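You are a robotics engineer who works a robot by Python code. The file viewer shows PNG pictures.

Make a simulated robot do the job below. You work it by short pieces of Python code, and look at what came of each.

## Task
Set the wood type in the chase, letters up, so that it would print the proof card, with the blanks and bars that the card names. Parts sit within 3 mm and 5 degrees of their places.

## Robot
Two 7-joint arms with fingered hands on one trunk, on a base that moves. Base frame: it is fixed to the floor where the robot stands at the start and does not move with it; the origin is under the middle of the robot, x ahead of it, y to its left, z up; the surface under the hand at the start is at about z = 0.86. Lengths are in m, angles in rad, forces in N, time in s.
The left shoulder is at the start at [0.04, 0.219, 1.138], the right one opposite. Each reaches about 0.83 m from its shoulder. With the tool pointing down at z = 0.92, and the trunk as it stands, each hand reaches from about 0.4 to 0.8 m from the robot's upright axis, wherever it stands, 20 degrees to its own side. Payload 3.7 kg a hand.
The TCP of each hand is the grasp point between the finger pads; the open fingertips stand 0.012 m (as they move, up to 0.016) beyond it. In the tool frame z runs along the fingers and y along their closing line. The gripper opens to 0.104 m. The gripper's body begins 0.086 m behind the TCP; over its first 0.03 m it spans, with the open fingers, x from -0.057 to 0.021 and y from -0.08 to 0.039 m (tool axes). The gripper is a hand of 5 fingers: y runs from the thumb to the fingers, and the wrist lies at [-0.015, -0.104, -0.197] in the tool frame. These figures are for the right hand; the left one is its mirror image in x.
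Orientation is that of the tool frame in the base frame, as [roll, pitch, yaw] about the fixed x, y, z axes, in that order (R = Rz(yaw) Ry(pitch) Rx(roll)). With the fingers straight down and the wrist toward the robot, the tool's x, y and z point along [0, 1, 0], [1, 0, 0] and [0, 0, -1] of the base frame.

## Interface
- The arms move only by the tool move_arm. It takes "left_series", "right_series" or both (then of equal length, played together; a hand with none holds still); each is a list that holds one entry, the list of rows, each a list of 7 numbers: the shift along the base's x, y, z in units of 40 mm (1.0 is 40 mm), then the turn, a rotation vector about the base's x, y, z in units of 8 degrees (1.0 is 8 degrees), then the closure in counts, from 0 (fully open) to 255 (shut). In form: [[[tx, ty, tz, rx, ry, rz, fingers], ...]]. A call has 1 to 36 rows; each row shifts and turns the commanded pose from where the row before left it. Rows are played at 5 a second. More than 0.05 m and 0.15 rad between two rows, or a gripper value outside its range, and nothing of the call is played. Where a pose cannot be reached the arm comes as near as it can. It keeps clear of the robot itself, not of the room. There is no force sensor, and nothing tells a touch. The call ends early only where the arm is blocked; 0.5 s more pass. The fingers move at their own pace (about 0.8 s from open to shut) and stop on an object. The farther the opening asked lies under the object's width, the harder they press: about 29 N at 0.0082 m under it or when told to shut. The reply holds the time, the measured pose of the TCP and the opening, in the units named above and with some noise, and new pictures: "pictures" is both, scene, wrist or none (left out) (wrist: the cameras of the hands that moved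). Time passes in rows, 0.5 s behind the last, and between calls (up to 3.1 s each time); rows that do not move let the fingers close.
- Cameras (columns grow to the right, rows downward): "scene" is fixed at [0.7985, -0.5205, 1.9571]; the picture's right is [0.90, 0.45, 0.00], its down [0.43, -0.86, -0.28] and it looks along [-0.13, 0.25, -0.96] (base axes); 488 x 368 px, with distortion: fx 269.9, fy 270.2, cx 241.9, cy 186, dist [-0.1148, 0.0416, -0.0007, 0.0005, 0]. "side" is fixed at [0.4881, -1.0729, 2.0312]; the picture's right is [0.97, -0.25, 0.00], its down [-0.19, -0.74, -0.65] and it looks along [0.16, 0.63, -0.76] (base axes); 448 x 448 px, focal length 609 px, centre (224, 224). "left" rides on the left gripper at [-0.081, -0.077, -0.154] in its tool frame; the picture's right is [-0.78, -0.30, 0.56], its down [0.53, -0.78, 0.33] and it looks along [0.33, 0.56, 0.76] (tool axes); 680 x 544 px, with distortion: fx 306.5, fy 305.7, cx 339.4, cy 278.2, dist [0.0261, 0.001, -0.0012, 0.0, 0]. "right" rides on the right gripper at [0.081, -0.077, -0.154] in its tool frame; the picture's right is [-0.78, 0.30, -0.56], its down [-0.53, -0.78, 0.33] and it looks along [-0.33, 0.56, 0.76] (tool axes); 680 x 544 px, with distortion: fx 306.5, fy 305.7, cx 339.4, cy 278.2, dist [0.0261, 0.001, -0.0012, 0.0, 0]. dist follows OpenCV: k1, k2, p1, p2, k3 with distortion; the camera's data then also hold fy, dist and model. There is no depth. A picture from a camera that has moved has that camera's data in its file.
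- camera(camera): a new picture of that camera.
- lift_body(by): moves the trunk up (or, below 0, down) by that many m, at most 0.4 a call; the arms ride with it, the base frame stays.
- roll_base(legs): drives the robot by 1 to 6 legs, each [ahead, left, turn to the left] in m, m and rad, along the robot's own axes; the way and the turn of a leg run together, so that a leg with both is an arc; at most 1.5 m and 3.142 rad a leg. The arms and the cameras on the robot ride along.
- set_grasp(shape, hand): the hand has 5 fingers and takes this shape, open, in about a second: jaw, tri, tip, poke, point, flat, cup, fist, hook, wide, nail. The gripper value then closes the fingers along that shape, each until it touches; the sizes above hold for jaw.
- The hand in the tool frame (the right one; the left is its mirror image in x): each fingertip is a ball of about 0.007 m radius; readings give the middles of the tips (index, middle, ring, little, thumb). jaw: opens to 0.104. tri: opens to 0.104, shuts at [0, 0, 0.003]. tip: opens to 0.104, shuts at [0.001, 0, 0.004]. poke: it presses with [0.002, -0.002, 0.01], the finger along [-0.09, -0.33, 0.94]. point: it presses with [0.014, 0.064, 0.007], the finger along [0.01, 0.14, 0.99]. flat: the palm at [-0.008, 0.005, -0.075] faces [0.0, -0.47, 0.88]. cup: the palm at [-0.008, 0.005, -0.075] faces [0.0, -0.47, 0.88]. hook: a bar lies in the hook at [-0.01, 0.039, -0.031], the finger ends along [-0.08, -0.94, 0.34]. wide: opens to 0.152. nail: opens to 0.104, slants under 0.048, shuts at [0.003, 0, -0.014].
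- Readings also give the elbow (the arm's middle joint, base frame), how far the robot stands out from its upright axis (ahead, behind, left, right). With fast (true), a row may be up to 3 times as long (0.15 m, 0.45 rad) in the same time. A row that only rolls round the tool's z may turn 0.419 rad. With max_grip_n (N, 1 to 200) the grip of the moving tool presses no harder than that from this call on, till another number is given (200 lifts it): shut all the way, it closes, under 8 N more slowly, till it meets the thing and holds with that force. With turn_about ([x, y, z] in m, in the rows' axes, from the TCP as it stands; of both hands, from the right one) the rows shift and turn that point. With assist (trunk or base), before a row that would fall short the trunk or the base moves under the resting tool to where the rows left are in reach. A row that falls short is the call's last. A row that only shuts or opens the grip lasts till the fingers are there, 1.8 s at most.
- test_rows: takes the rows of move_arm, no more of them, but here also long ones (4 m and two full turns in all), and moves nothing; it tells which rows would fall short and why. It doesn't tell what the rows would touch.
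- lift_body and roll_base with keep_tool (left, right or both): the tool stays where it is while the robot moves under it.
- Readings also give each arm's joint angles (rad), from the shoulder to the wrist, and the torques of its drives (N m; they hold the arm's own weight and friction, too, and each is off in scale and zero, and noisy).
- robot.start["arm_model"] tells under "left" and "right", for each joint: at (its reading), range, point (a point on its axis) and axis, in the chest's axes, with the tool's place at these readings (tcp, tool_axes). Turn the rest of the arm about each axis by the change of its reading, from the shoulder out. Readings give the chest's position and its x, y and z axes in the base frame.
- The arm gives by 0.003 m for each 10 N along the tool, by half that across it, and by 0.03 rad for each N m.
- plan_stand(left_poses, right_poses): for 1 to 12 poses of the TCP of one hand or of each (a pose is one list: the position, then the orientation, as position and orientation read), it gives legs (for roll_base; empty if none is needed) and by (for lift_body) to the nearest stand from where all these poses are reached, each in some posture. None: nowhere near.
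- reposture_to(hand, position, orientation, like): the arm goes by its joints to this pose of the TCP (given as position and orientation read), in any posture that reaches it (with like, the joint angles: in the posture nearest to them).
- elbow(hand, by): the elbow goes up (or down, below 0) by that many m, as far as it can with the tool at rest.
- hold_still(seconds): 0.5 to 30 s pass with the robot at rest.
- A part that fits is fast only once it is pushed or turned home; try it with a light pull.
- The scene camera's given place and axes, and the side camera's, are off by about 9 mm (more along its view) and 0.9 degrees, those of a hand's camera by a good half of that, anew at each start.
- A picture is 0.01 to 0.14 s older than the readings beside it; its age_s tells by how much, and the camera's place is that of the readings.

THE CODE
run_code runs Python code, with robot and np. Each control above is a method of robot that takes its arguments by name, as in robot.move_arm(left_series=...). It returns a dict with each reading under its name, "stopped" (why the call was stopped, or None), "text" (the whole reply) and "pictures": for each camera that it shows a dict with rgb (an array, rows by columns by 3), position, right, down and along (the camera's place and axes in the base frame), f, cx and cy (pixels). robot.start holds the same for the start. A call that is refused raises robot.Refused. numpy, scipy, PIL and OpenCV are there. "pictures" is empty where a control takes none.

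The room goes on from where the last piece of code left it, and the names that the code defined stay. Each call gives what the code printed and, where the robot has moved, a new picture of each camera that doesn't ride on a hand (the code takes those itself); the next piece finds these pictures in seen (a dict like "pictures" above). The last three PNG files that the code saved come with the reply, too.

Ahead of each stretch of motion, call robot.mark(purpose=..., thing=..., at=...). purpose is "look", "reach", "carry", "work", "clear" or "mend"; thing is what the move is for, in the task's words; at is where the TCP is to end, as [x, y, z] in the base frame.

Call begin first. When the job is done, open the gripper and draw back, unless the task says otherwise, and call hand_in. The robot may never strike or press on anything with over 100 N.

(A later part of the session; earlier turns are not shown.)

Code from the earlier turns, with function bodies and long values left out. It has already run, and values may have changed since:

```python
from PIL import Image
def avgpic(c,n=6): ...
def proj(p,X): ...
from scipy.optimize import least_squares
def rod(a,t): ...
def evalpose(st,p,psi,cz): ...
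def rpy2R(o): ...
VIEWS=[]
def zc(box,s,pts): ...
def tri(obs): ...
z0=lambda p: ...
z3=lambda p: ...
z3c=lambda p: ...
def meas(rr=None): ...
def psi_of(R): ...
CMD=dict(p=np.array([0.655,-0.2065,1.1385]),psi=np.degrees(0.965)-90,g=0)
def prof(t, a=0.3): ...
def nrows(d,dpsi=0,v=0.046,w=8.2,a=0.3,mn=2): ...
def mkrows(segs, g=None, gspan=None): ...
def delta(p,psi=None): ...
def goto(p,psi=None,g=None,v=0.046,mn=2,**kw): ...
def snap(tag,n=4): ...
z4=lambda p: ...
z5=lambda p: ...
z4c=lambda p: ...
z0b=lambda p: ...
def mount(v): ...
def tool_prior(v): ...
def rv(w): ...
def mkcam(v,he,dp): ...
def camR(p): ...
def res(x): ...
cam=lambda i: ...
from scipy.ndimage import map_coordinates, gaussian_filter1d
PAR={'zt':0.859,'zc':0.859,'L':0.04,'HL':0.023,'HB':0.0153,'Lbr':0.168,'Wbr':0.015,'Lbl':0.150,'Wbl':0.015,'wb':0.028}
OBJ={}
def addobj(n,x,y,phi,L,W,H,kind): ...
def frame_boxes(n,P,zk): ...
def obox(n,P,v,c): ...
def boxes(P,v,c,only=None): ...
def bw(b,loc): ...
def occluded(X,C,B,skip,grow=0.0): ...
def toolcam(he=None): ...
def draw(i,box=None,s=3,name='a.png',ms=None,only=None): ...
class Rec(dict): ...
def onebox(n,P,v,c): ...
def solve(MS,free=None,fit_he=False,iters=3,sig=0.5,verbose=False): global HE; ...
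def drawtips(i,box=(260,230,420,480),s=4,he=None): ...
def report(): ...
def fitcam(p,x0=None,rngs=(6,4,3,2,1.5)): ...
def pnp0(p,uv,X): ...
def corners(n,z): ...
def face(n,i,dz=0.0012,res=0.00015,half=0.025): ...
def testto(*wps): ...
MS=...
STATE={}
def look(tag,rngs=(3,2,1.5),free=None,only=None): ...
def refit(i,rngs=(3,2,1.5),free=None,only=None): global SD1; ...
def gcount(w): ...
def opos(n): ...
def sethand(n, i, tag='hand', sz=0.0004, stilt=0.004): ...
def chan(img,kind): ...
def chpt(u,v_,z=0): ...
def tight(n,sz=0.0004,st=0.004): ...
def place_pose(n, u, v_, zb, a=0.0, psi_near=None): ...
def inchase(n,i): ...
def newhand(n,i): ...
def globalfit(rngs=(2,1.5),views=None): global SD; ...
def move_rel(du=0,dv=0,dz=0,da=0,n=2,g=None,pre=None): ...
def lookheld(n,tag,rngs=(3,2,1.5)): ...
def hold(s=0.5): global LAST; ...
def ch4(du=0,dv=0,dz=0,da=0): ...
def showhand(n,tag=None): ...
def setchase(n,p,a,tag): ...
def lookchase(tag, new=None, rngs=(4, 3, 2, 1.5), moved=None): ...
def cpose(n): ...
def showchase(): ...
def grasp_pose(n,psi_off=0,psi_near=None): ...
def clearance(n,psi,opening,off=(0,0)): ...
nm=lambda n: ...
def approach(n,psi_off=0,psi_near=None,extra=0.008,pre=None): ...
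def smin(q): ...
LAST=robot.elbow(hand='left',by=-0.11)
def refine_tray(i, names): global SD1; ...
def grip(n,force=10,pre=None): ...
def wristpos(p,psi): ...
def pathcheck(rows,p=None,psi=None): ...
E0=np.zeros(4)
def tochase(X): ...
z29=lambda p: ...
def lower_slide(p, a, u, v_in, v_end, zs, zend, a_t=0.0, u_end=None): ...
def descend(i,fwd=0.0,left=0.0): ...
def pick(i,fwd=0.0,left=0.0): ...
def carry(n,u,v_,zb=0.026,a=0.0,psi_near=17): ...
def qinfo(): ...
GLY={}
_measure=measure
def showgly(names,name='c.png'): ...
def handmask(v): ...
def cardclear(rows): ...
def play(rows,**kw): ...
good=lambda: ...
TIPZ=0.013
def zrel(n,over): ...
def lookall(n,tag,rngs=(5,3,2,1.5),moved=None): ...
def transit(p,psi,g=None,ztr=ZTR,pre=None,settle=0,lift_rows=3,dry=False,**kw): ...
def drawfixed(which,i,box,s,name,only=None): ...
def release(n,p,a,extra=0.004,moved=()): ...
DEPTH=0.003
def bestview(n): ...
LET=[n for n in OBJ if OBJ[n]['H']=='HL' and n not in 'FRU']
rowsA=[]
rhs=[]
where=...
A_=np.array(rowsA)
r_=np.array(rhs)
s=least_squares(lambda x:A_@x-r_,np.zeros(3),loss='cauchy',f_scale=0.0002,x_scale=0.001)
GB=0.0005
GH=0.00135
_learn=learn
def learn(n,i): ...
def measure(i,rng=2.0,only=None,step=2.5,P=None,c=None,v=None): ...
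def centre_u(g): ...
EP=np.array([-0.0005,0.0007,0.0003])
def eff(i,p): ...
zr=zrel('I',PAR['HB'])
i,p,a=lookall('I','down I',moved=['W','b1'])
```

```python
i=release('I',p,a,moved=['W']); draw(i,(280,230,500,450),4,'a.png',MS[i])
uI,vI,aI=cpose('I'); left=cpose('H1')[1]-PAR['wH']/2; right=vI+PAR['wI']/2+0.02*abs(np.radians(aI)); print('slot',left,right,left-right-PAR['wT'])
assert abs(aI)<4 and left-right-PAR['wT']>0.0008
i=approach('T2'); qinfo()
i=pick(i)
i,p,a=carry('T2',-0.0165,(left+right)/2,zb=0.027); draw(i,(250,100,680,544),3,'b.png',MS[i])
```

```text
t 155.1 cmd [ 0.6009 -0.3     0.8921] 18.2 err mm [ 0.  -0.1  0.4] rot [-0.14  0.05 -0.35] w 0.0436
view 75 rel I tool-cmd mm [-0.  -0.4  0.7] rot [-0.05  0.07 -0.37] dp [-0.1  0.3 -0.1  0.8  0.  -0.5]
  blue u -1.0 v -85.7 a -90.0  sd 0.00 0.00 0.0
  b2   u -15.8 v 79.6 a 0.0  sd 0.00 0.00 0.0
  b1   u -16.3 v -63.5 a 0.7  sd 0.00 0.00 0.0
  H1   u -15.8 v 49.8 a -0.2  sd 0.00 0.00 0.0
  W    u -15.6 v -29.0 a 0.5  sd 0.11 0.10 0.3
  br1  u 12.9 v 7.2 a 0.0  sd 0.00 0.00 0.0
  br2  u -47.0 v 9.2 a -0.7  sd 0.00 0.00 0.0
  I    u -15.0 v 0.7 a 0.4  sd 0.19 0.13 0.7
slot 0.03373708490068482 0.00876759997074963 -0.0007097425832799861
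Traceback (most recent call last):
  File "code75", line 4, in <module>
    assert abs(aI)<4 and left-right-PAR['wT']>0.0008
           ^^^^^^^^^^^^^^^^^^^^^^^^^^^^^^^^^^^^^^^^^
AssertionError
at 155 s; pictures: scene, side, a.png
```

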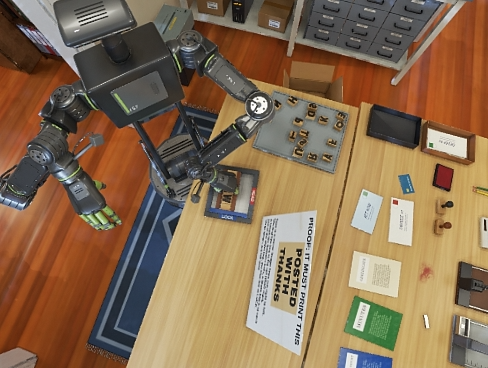

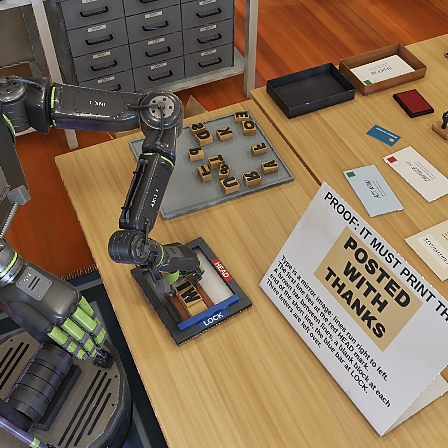

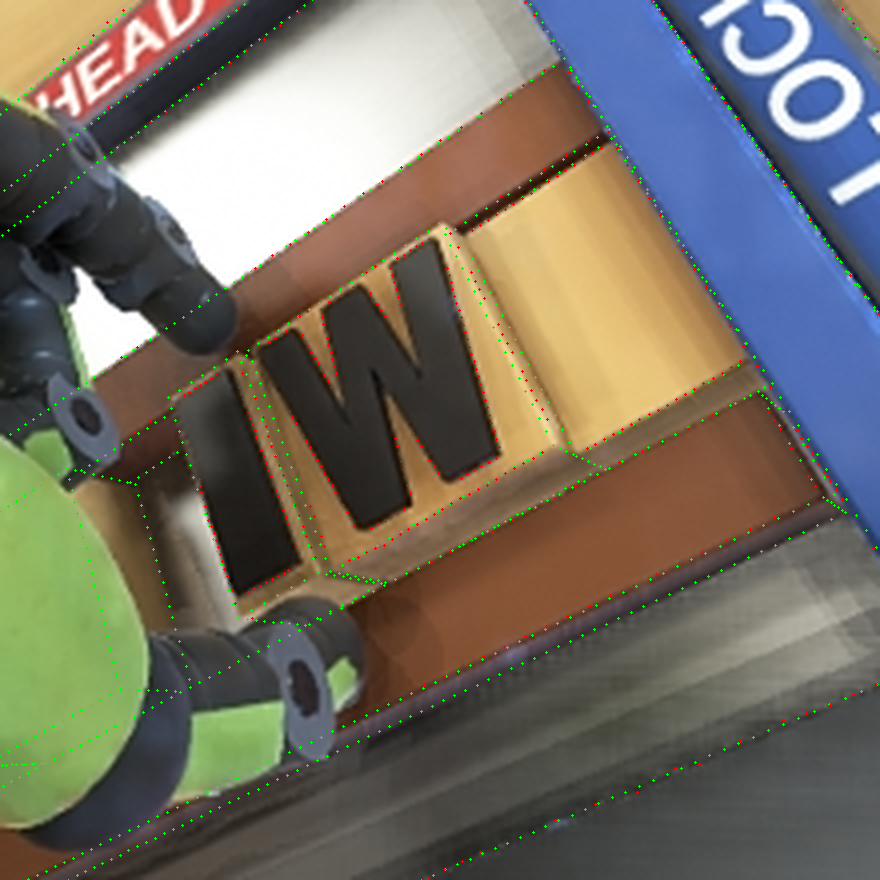

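```python
def toolch(i):
    Rc=rod(np.array([0,0,1.]),PAR['ch.a']); return Rc.T@(cam(i)['tp']-chpt(0,0,0))
t_=toolch(i); print(t_,t_[2]-TIPZ)
robot.mark(purpose='mend',thing='letter I',at=list(map(float,chpt(-0.0163,0.013,0.0045+TIPZ))))
upz=0.0245+TIPZ-t_[2]
rows=mkrows([(ch4(dz=upz),0,2),(ch4(-0.0163-t_[0],0.021-t_[1]),1,4),(ch4(dz=-0.020),5,4)],250,(2,5))
play(rows); i=lookchase('slot',moved=['I']); print(toolch(i)); showchase(); draw(i,(260,230,480,450),4,'a.png',MS[i]); print(LAST['left_fingertips'])
```

```text
[-0.01603262 -0.00470907  0.02824603] 0.015246030201205974
t 157.4 cmd [ 0.5928 -0.2756  0.8814] 18.2 err mm [-0.2  1.7 -1. ] rot [-0.12 -0.   -0.35] w 0.0048
view 76 slot tool-cmd mm [-0.6  2.1 -0.6] rot [-0.08  0.01 -0.32] dp [-0.   0.1 -0.2  0.4  0.5 -0.6]
[-0.01602549  0.02353966  0.01618128]
  blue u -1.0 v -85.7 a -90.0  sd 0.00 0.00 0.0
  b2   u -15.8 v 79.6 a 0.0  sd 0.00 0.00 0.0
  b1   u -16.3 v -63.5 a 0.7  sd 0.00 0.00 0.0
  H1   u -15.8 v 49.8 a -0.2  sd 0.00 0.00 0.0
  W    u -15.6 v -29.0 a 0.5  sd 0.00 0.00 0.0
  br1  u 12.9 v 7.2 a 0.0  sd 0.00 0.00 0.0
  br2  u -47.0 v 9.2 a -0.7  sd 0.00 0.00 0.0
  I    u -15.2 v 0.7 a 0.6  sd 0.15 0.09 0.4
[[-0.0022, 0.0055, 0.0035], [0.0093, -0.0027, -0.0467], [0.0252, -0.0069, -0.0558], [0.0359, -0.008, -0.0623], [0.0001, -0.0094, 0.0029]]
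at 157 s; pictures: scene, side, a.png
```

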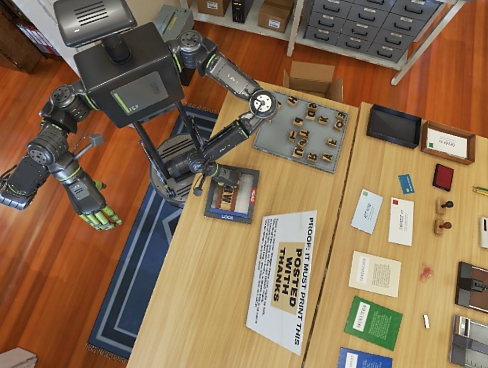

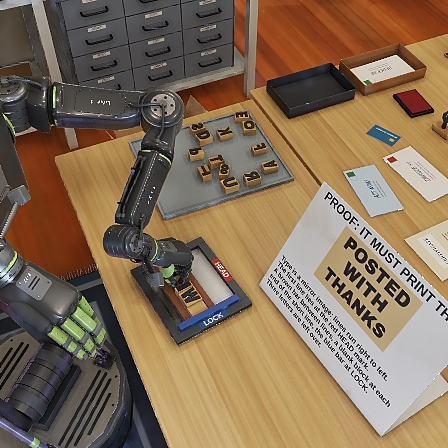

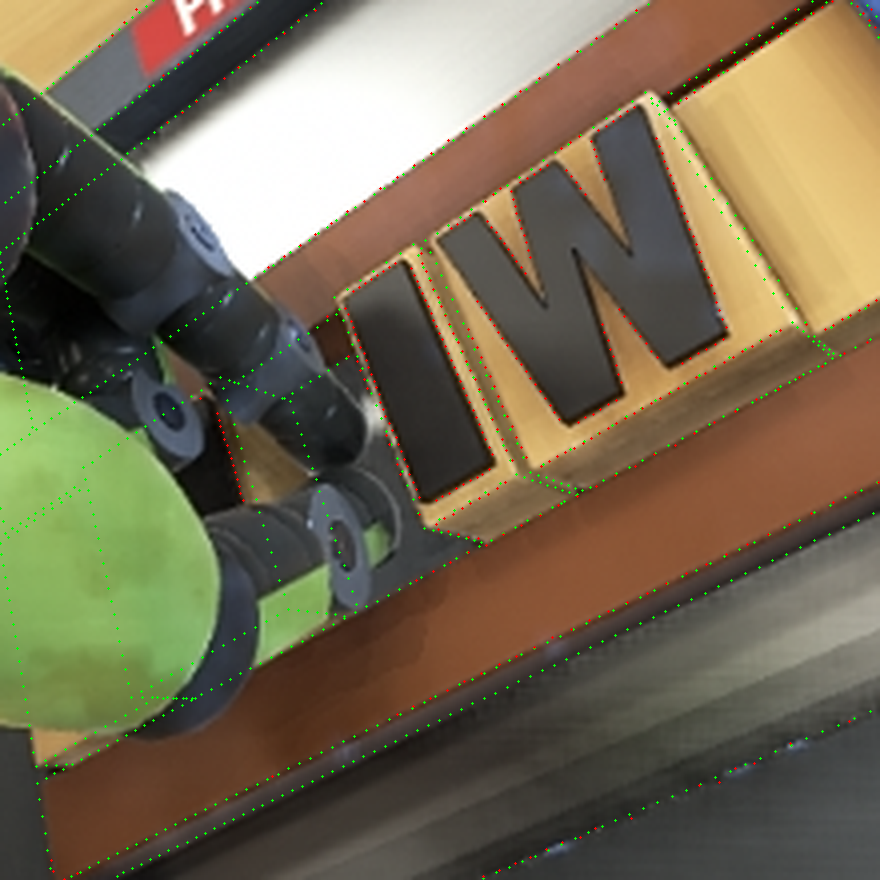

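```python
play(mkrows([(ch4(0.0005,-0.0098),0,4)])); setchase('I',(-0.0152,-0.001),0,'c0')
i=lookchase('push I',moved=['I','W']); print(toolch(i)); showchase(); draw(i,(260,230,480,450),4,'a.png',MS[i]); print(LAST['left_fingertips'])
```

```text
t 158.6 cmd [ 0.5962 -0.2848  0.8814] 18.2 err mm [-0.5  1.1 -0.5] rot [-0.03  0.09 -0.35] w 0.0025
view 77 push I tool-cmd mm [-1.1  2.  -0.4] rot [-0.06  0.11 -0.34] dp [-0.4 -0.2  0.1  0.3  0.3 -0.3]
[-0.0161396   0.01376061  0.01639137]
  blue u -1.0 v -85.7 a -90.0  sd 0.00 0.00 0.0
  b2   u -15.8 v 79.6 a 0.0  sd 0.00 0.00 0.0
  b1   u -16.3 v -63.5 a 0.7  sd 0.00 0.00 0.0
  H1   u -15.8 v 49.8 a -0.2  sd 0.00 0.00 0.0
  W    u -15.6 v -29.1 a 0.3  sd 0.10 0.09 0.3
  br1  u 12.9 v 7.2 a 0.0  sd 0.00 0.00 0.0
  br2  u -47.0 v 9.2 a -0.7  sd 0.00 0.00 0.0
  I    u -14.9 v -1.4 a -0.0  sd 0.18 0.14 0.7
[[-0.0013, 0.008, 0.0045], [0.0093, -0.0027, -0.0467], [0.0252, -0.0069, -0.0558], [0.0359, -0.008, -0.0623], [0.0001, -0.0094, 0.0029]]
at 159 s; pictures: scene, side, a.png
```

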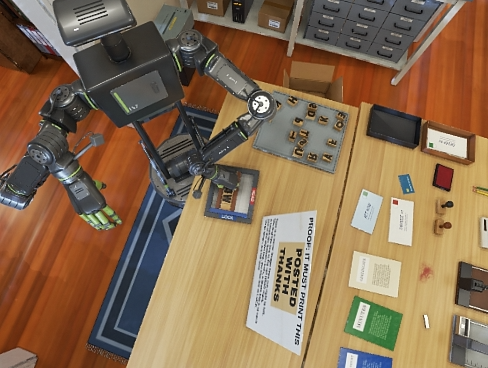

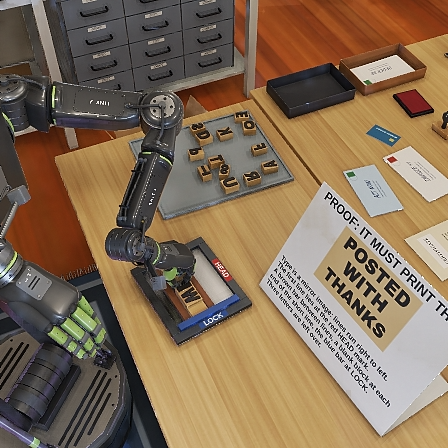

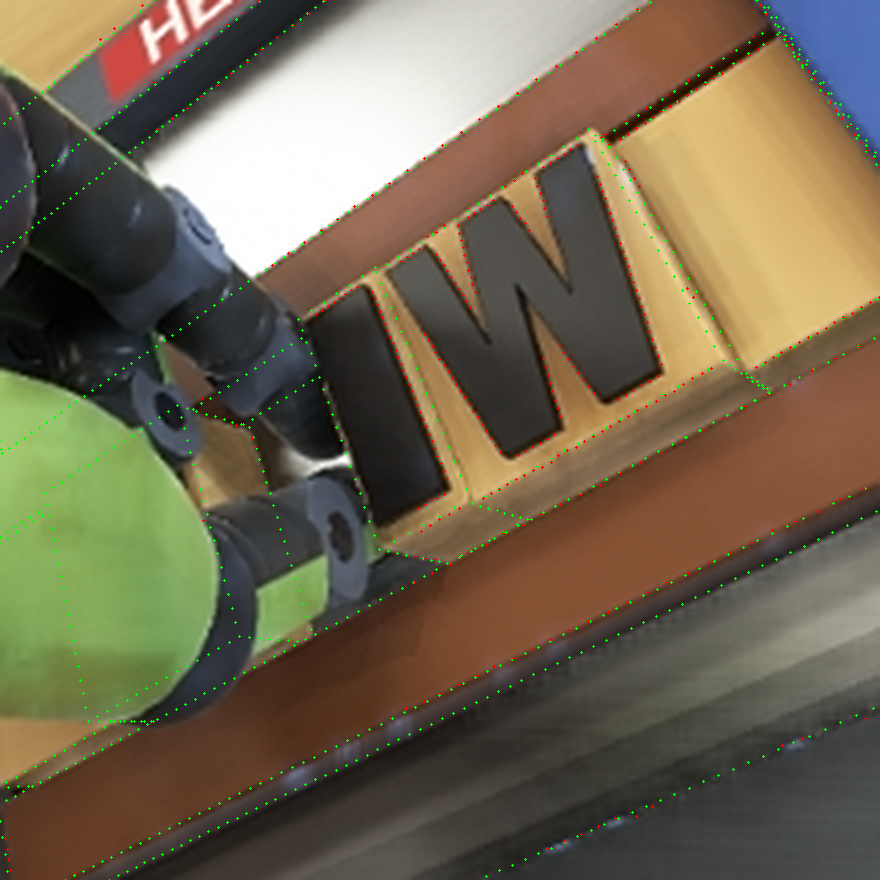

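```python
import inspect
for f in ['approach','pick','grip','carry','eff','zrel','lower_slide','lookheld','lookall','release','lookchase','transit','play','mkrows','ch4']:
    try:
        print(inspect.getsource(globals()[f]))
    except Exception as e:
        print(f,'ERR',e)
print(CMD)
print({k:(np.round(v,4) if not isinstance(v,(dict,str)) else v) for k,v in STATE.items()})
```

```text
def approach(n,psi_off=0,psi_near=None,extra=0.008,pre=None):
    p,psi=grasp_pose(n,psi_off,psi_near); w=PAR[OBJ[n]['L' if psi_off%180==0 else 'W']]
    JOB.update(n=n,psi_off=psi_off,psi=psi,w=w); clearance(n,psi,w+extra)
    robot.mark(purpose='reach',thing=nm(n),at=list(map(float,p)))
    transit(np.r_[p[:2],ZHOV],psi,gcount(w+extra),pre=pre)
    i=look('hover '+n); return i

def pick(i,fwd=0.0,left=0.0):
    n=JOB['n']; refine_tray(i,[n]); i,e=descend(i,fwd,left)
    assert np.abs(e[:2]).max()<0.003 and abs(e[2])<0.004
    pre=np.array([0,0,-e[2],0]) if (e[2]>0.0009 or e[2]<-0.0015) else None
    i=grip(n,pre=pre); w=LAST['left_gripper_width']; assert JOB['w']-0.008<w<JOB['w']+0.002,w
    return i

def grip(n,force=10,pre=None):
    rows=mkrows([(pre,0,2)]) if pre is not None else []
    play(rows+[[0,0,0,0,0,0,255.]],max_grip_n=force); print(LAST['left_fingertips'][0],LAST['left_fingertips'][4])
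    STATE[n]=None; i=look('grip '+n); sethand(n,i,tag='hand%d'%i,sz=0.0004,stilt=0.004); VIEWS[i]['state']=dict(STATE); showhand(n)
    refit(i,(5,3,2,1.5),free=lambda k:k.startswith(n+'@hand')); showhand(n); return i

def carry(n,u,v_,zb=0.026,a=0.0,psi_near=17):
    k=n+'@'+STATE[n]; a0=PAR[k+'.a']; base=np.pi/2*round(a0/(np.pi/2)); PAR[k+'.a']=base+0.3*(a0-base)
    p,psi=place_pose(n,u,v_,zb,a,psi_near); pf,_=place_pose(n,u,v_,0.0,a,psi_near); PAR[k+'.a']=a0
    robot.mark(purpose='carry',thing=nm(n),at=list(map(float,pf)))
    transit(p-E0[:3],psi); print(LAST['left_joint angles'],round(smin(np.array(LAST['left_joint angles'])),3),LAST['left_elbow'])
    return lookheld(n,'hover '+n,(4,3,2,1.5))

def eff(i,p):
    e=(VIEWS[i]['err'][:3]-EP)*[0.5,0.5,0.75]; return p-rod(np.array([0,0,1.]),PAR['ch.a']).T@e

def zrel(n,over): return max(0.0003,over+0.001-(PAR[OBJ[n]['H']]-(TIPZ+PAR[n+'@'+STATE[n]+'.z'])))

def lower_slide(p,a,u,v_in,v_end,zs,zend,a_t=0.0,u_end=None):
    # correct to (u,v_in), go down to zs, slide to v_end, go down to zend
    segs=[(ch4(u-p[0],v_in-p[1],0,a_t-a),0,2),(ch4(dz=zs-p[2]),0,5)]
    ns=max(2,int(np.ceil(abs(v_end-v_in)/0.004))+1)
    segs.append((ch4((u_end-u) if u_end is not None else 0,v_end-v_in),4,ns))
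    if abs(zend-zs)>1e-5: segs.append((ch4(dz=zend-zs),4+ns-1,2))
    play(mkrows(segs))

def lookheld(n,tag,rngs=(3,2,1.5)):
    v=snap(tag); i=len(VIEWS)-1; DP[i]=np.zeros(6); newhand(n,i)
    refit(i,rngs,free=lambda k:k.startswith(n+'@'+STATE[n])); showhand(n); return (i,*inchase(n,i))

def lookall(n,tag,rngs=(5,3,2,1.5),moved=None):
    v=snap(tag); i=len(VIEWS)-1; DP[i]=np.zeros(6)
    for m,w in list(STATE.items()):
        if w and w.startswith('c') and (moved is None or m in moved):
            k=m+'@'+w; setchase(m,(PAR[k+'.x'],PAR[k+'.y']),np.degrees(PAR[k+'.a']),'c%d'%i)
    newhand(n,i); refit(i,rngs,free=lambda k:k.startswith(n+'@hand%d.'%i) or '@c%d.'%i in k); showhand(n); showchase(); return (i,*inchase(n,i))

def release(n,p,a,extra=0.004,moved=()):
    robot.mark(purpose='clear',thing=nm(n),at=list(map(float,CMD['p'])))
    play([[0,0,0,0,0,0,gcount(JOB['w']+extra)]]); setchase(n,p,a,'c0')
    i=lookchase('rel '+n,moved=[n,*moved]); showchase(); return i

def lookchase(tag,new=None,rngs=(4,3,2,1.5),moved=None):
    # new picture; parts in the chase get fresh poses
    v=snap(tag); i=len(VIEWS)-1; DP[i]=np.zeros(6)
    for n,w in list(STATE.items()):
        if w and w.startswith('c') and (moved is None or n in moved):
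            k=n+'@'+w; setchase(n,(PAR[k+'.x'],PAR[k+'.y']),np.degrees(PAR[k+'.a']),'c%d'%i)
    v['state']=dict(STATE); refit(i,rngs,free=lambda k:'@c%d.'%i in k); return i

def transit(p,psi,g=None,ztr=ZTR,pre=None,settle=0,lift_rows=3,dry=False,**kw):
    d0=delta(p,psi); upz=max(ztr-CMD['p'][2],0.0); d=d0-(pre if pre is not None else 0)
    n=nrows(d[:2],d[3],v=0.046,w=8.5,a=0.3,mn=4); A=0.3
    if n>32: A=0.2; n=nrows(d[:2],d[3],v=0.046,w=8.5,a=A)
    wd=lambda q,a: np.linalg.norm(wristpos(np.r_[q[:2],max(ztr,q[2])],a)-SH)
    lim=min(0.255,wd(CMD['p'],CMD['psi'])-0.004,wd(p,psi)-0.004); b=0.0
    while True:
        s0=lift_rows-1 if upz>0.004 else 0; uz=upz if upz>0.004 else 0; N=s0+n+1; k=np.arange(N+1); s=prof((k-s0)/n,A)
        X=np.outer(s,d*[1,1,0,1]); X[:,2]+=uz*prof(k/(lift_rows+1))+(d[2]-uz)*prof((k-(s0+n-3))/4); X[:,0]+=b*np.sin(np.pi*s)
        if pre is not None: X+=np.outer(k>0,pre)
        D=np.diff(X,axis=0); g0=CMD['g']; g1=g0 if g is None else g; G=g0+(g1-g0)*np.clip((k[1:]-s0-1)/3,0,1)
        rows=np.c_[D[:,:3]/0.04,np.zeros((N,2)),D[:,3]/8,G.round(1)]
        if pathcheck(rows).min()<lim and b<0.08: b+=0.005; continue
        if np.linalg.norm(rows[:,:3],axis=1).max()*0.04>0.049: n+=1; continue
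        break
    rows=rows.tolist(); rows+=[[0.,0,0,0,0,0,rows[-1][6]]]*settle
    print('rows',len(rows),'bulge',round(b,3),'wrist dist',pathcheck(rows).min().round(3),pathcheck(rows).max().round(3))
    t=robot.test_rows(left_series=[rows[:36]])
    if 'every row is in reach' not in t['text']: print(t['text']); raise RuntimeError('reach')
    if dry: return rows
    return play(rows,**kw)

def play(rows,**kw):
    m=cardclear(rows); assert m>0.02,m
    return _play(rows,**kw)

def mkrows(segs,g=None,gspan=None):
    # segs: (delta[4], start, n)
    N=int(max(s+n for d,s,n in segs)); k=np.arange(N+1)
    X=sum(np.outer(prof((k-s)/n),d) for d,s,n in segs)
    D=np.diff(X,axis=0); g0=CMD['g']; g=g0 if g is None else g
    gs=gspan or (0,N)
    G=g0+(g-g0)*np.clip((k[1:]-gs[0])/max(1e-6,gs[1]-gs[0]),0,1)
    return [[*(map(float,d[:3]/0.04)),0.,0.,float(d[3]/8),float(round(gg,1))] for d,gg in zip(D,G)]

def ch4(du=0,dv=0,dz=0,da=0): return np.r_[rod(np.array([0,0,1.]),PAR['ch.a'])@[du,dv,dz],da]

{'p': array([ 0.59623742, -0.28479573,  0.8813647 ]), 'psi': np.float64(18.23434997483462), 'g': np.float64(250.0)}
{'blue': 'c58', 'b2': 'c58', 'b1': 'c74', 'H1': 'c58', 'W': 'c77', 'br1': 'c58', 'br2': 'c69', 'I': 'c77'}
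at 159 s; pictures: none, as the robot has not moved
```

```python
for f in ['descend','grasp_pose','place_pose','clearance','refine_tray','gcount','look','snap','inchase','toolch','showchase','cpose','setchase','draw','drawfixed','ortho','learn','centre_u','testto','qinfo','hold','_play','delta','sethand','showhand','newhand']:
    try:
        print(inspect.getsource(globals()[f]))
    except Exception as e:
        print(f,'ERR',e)
print(E0,EP,DEPTH,TIPZ,HB)
showchase()
print(OBJ['T2'])
```

```text
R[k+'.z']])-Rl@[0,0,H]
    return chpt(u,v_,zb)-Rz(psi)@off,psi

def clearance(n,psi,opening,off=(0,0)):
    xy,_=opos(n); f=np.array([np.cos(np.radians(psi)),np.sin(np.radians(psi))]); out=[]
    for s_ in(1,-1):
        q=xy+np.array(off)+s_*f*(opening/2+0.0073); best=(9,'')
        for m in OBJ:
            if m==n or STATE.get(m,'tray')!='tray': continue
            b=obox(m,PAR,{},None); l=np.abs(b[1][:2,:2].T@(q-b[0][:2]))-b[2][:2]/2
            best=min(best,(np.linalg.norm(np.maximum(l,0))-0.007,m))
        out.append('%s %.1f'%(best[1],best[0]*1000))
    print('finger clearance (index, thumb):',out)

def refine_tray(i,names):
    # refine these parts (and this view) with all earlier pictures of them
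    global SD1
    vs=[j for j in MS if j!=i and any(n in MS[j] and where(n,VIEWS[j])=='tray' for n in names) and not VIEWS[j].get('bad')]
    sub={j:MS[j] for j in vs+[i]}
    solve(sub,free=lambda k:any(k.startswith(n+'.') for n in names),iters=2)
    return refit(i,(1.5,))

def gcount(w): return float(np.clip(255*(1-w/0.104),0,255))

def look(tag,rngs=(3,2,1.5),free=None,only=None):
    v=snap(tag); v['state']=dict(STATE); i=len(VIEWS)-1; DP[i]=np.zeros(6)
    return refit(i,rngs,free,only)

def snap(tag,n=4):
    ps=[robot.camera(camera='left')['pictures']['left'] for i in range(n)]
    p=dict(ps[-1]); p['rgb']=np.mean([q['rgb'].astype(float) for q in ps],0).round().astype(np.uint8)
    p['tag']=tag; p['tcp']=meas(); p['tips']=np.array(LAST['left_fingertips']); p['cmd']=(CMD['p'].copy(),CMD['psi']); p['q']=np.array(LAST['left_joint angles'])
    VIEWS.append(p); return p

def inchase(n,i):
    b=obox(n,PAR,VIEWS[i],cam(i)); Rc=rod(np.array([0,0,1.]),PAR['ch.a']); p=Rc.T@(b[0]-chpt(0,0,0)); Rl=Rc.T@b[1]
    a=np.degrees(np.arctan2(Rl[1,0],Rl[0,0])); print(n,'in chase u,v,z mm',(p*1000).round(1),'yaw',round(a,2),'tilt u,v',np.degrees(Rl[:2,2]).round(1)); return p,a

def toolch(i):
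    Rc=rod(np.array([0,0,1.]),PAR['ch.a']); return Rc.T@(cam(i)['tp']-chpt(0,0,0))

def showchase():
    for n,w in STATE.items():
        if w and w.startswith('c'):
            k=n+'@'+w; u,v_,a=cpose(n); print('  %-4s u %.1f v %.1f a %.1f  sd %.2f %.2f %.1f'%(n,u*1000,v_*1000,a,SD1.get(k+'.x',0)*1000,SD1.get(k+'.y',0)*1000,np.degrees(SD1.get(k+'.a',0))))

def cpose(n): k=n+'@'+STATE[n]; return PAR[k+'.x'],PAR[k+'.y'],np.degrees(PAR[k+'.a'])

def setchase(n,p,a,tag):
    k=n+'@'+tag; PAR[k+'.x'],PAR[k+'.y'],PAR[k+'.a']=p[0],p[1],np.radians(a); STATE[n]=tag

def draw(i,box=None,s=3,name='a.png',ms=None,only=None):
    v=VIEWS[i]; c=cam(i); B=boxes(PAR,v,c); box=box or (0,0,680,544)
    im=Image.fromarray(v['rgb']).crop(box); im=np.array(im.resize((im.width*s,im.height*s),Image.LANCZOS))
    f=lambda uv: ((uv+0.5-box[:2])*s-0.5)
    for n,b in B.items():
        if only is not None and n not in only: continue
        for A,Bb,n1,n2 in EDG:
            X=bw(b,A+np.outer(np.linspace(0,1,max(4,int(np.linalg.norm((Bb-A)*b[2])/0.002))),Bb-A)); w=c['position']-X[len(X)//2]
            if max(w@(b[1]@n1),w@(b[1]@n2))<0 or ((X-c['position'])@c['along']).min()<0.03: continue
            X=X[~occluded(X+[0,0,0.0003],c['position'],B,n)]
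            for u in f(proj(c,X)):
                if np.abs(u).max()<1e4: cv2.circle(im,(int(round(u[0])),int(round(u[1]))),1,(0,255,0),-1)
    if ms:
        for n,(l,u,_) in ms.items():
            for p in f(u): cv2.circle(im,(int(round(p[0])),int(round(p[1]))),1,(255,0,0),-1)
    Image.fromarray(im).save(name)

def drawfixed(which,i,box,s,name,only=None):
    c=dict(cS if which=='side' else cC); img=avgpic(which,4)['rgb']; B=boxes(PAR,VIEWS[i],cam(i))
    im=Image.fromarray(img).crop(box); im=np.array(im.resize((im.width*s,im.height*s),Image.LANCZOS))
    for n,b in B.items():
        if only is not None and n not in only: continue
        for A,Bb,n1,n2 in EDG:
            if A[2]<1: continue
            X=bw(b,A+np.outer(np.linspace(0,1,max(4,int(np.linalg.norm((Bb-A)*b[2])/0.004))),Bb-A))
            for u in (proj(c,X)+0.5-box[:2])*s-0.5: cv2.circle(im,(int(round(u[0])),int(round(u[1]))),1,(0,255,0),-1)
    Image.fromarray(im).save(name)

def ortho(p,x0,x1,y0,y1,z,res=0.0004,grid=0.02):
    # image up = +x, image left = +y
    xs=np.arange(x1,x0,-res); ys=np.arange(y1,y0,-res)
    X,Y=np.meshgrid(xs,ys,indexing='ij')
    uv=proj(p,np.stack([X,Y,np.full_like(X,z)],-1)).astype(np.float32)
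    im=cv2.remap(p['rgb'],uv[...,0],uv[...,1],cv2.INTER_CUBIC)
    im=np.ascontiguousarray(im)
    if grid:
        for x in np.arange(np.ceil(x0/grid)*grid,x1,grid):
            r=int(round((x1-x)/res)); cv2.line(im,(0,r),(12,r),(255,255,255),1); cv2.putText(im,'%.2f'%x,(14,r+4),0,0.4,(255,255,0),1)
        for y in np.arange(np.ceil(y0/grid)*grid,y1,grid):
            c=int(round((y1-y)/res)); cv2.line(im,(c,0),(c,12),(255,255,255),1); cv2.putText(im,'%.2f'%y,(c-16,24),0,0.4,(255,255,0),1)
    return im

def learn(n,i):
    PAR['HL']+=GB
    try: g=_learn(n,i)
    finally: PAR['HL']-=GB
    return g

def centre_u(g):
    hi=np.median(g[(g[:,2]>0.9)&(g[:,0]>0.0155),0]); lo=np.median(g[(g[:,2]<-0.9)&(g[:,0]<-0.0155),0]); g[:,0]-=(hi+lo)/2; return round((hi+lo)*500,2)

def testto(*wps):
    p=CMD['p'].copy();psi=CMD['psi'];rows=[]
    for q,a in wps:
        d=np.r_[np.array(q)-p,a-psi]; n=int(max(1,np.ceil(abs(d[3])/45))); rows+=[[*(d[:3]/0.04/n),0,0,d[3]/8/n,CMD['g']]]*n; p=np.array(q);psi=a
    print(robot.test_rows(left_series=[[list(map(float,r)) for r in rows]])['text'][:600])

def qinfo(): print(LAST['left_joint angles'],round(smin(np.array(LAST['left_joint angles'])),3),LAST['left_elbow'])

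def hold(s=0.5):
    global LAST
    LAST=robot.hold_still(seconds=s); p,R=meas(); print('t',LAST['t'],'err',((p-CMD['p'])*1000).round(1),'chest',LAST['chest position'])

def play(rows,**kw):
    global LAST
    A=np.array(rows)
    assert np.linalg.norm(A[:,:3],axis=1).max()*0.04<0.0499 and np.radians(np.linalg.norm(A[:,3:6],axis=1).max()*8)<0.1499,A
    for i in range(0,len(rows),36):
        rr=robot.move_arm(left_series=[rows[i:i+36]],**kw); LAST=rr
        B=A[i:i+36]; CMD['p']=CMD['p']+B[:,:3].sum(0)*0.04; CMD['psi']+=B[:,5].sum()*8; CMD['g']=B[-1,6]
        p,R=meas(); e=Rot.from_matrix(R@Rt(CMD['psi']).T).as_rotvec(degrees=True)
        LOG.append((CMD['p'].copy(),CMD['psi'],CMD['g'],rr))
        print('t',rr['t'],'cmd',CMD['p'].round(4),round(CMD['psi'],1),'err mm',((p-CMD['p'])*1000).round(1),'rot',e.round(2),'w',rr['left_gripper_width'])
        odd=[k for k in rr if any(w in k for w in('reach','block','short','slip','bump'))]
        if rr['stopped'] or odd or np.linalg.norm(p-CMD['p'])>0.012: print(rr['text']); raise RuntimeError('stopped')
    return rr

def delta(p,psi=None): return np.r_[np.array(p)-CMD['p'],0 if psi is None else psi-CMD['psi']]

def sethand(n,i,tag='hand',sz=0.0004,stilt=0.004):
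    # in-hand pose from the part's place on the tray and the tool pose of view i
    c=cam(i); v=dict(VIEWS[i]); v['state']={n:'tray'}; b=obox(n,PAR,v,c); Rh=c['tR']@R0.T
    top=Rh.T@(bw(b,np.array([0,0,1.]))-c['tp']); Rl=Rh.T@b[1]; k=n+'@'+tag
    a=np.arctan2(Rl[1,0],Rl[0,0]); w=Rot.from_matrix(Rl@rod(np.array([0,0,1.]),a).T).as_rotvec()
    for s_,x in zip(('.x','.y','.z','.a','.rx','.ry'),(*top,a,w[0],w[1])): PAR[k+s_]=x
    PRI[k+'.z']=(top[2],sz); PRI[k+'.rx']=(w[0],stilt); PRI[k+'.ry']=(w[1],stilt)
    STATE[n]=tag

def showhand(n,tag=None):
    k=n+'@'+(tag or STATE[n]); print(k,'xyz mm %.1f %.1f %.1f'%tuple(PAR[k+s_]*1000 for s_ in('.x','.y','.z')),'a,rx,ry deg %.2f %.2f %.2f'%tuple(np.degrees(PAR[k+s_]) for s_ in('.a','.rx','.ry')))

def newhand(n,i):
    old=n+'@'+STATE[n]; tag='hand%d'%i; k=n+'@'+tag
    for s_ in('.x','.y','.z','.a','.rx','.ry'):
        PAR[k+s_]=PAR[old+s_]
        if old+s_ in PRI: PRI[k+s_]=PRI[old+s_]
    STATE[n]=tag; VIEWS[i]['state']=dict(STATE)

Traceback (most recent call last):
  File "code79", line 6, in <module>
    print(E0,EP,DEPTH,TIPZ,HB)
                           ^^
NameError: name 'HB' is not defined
at 159 s; pictures: none, as the robot has not moved
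```

```python
print(E0,EP,DEPTH,TIPZ)
showchase()
print(OBJ['T2'],OBJ['br1'])
print({k:round(v,4) for k,v in PAR.items() if '@' not in k and '.' not in k})
print(GLY.keys())
```

```text
[0. 0. 0. 0.] [-0.0005  0.0007  0.0003] 0.003 0.013
  blue u -1.0 v -85.7 a -90.0  sd 0.00 0.00 0.0
  b2   u -15.8 v 79.6 a 0.0  sd 0.00 0.00 0.0
  b1   u -16.3 v -63.5 a 0.7  sd 0.00 0.00 0.0
  H1   u -15.8 v 49.8 a -0.2  sd 0.00 0.00 0.0
  W    u -15.6 v -29.1 a 0.3  sd 0.10 0.09 0.3
  br1  u 12.9 v 7.2 a 0.0  sd 0.00 0.00 0.0
  br2  u -47.0 v 9.2 a -0.7  sd 0.00 0.00 0.0
  I    u -14.9 v -1.4 a -0.0  sd 0.18 0.14 0.7
{'L': 'L', 'W': 'wT', 'H': 'HL', 'kind': 'wood'} {'L': 'Wbr', 'W': 'Lbr', 'H': 'HB', 'kind': 'brown'}
{'zt': np.float64(0.8666), 'zc': np.float64(0.8646), 'L': np.float64(0.0398), 'HL': np.float64(0.0198), 'HB': np.float64(0.0142), 'Lbr': np.float64(0.1695), 'Wbr': np.float64(0.0154), 'Lbl': np.float64(0.151), 'Wbl': np.float64(0.0152), 'wb': np.float64(0.0279), 'wE': np.float64(0.0233), 'wO': np.float64(0.0347), 'wF': np.float64(0.0229), 'wA': np.float64(0.0277), 'wH': np.float64(0.0322), 'wK': np.float64(0.029), 'wW': np.float64(0.0395), 'wR': np.float64(0.0308), 'wS': np.float64(0.0248), 'wD': np.float64(0.033), 'wT': np.float64(0.0257), 'wU': np.float64(0.0338), 'wI': np.float64(0.0159), 'wP': np.float64(0.0268), 'wN': np.float64(0.0304), 'Hbl': np.float64(0.0193)}
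dict_keys(['H1', 'K', 'T1', 'W', 'A', 'O', 'I', 'S1', 'D', 'S2', 'P', 'T2', 'H2', 'N', 'T3'])
at 159 s; pictures: none, as the robot has not moved
```

```python
draw(77,None,2,'a.png')
p=avgpic('side',4); Image.fromarray(p['rgb']).resize((1344,1344),Image.LANCZOS).save('b.png')
```

```text
at 159 s; pictures: a.png, b.png
```

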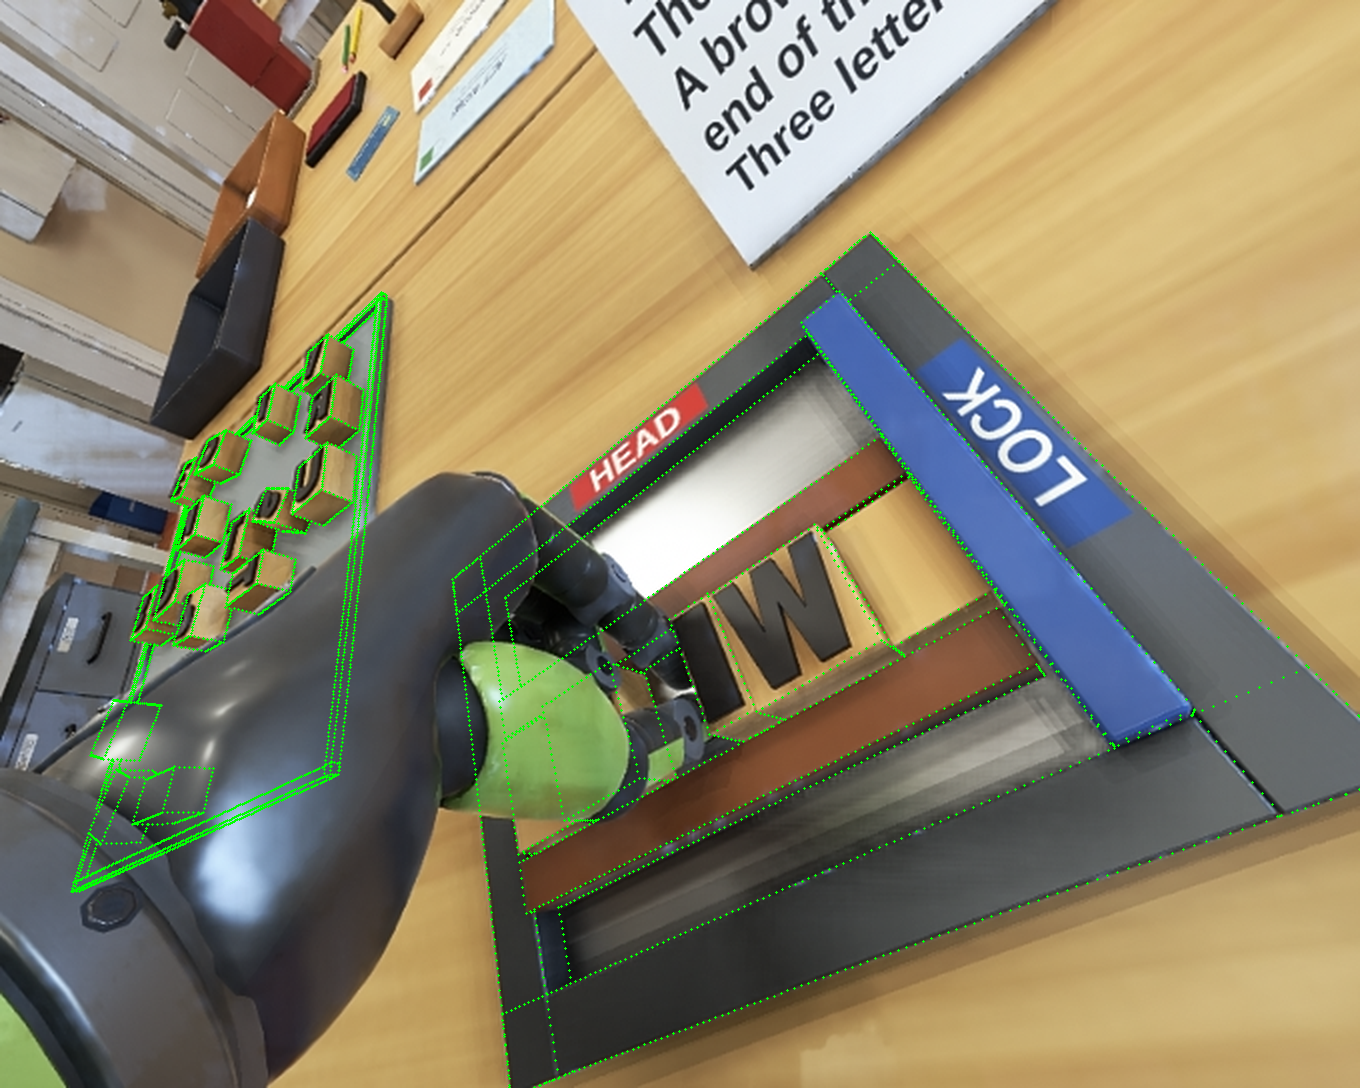

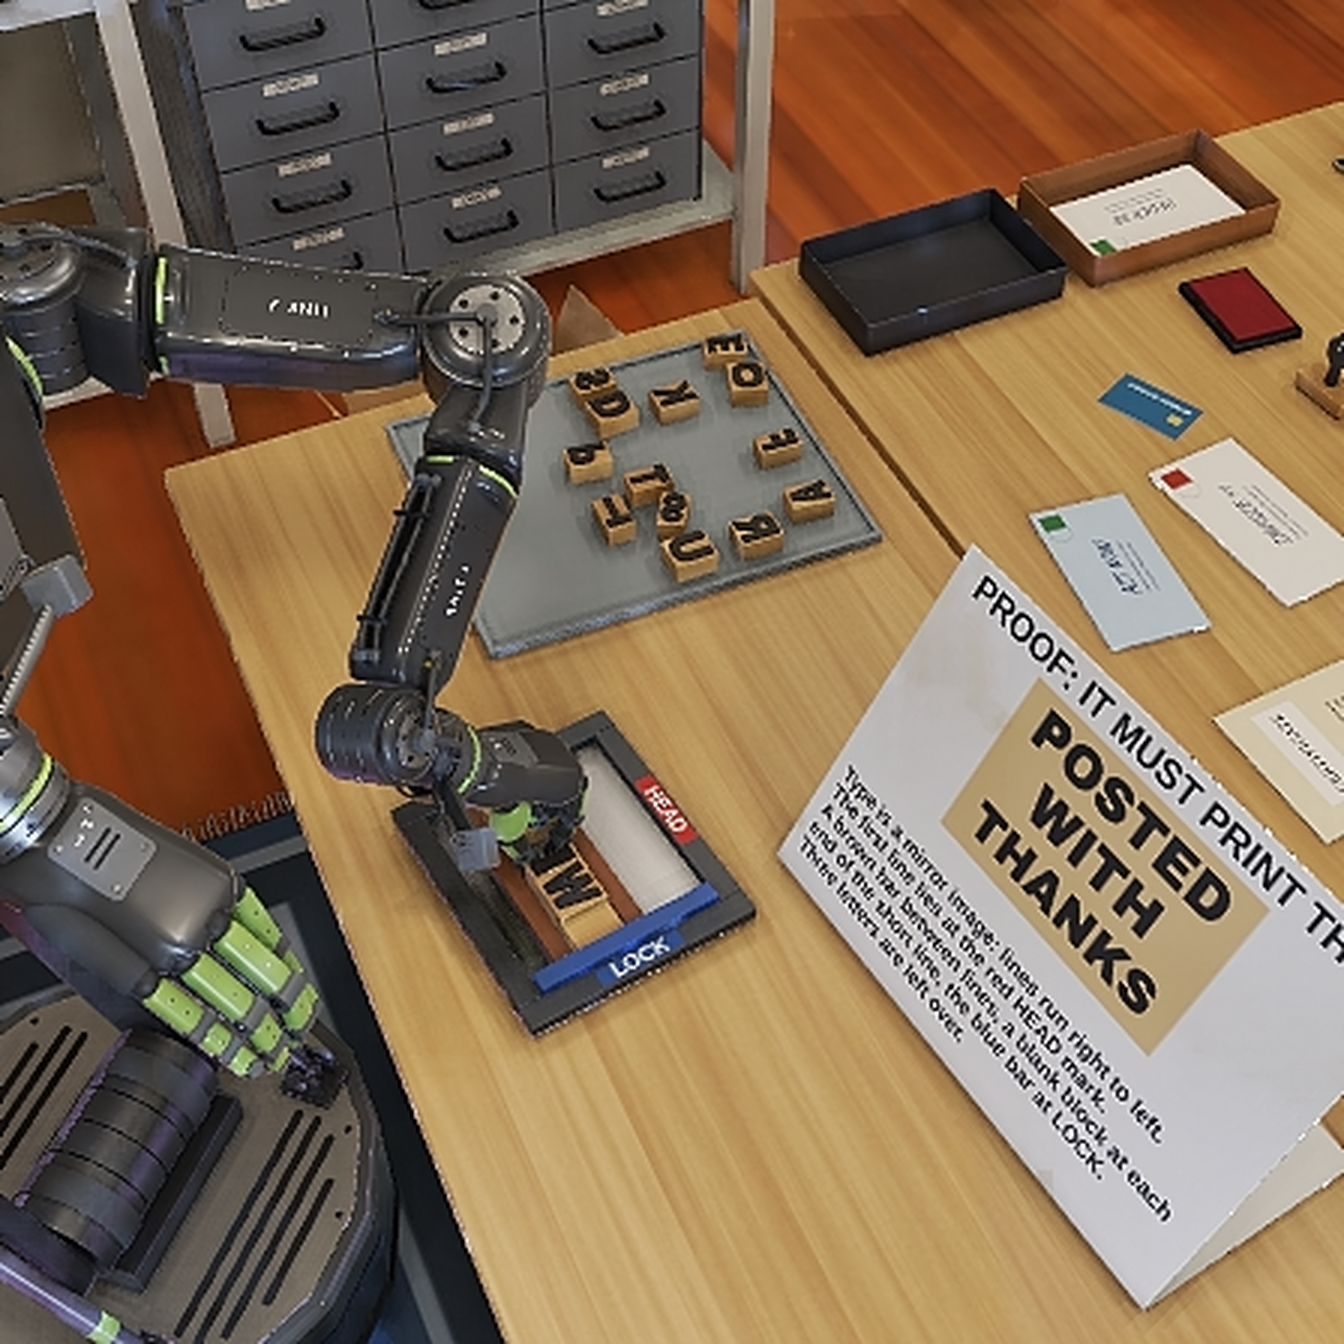

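```python
HB=PAR['HB']
p,psi=grasp_pose('T2'); print(p,psi); clearance('T2',psi,0.048)
i=approach('T2',pre=ch4(dv=0.003)); qinfo()
draw(i,(170,130,510,430),3,'a.png',MS[i])
```

```text
[0.72952448 0.05466908 0.88943354] -81.18850192908188
finger clearance (index, thumb): ['S2 23.2', 'T1 19.1']
finger clearance (index, thumb): ['S2 23.1', 'T1 19.1']
rows 20 bulge 0.0 wrist dist 0.287 0.458
t 163.6 cmd [0.7295 0.0547 0.908 ] -81.2 err mm [-1.6  0.9 -0.2] rot [ 0.21 -0.02  0.18] w 0.0464
view 78 hover T2 tool-cmd mm [-2.2  0.5  0.6] rot [0.2  0.05 0.17] dp [-0.1 -0.2  0.4 -0.3  0.7 -0.4]
[1.772, 1.67, -2.135, 1.593, 2.183, -0.869, -1.213] 0.079 [0.4813, 0.2824, 1.2026]
at 164 s; pictures: scene, side, a.png
```

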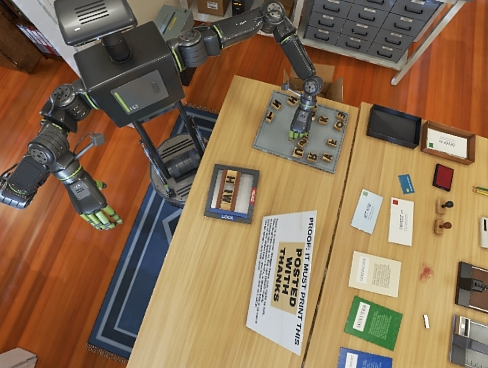

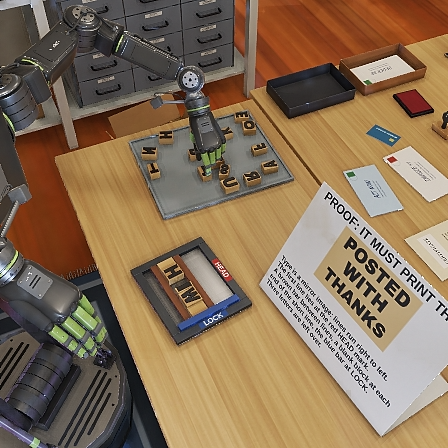

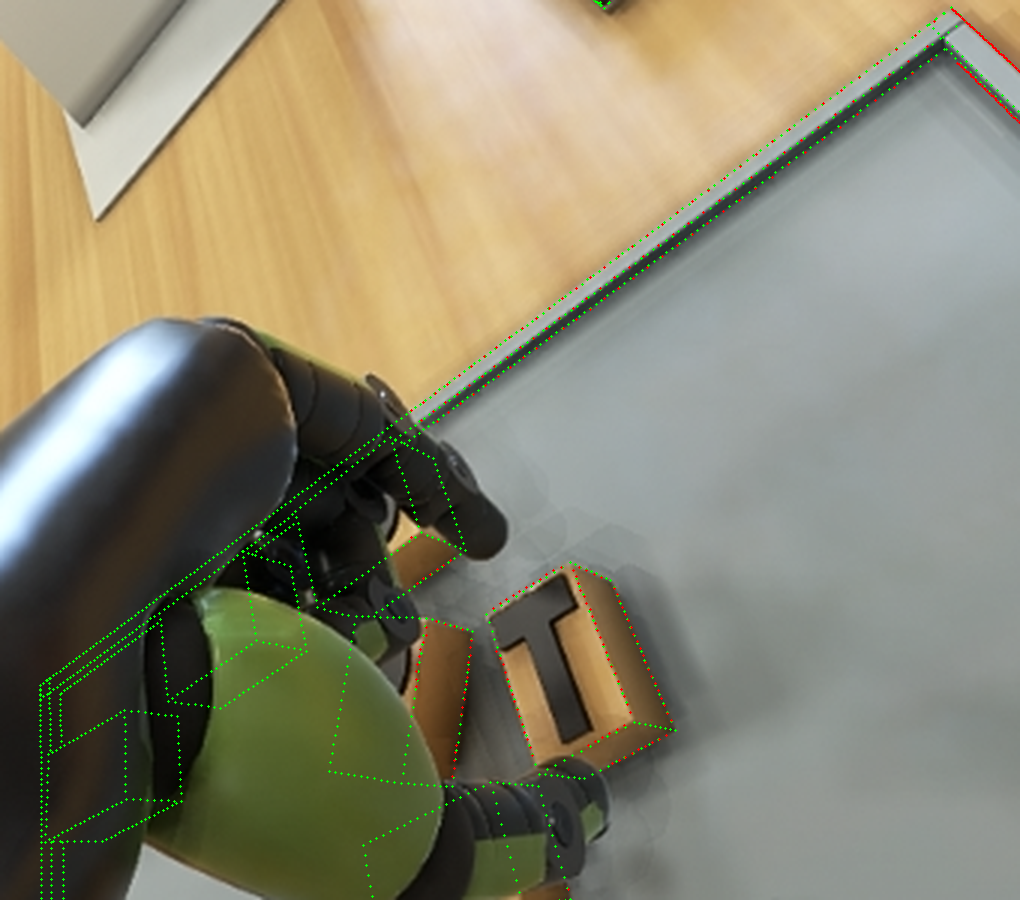

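```python
i=pick(i)
i,p,a=carry('T2',-0.0160,0.0201,zb=0.0255)
print(eff(i,p)*1000, zrel('T2',HB))
draw(i,(200,150,540,450),3,'a.png',MS[i])
```

```text
view 78 hover T2 tool-cmd mm [-2.2  0.5  0.6] rot [0.2  0.06 0.17] dp [-0.1 -0.2  0.4 -0.4  0.7 -0.3]
t 164.9 cmd [0.731  0.0543 0.8891] -81.1 err mm [-0.2 -0.2 -0.2] rot [ 0.21 -0.02  0.13] w 0.0464
view 79 at T2 tool-cmd mm [-0.3 -0.6 -1. ] rot [0.2  0.02 0.16] dp [ 0.1  0.2 -0.5  0.  -0.2  0.1]
off target mm (fwd,left,up) [ 1.2  1.  -1.3]
t 166.2 cmd [0.731  0.0543 0.8891] -81.1 err mm [-0.3 -0.1 -0.1] rot [ 0.21 -0.02  0.25] w 0.0331
[0.0002, 0.025, 0.0049] [0.0003, -0.0247, 0.0027]
view 80 grip T2 tool-cmd mm [-0.4 -0.6 -0.9] rot [0.2  0.03 0.18] dp [ 0.1  0.  -0.6  0.  -0.2 -0.7]
T2@hand80 xyz mm -1.7 -1.0 -1.8 a,rx,ry deg -0.18 -0.00 -0.20
view 80 grip T2 tool-cmd mm [-0.4 -0.6 -0.9] rot [0.2  0.03 0.18] dp [ 0.1  0.  -0.6  0.  -0.2 -0.7]
T2@hand80 xyz mm 0.1 -0.9 -1.7 a,rx,ry deg -0.29 0.02 -0.20
rows 20 bulge 0.0 wrist dist 0.285 0.462
t 170.7 cmd [ 0.5929 -0.276   0.9117] 17.8 err mm [-0.9 -0.7  0.4] rot [-0.01  0.39 -0.4 ] w 0.0338
[1.452, 0.485, -1.813, 1.965, 0.939, -1.829, 2.423] 0.154 [0.6195, -0.041, 1.178]
view 81 hover T2 tool-cmd mm [-1.4 -0.7  1.4] rot [ 0.01  0.42 -0.39] dp [ 0.5 -0.1  0.1  0.6 -0.2 -0.1]
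T2@hand81 xyz mm -0.5 -1.1 -1.8 a,rx,ry deg -0.46 -0.01 -0.20
T2 in chase u,v,z mm [-18.3  19.7  26.9] yaw -0.77 tilt u,v [ 0.2 -0.1]
[-17.65094434  20.25588088  26.02951686] 0.006567018354693092
at 171 s; pictures: scene, side, a.png
```

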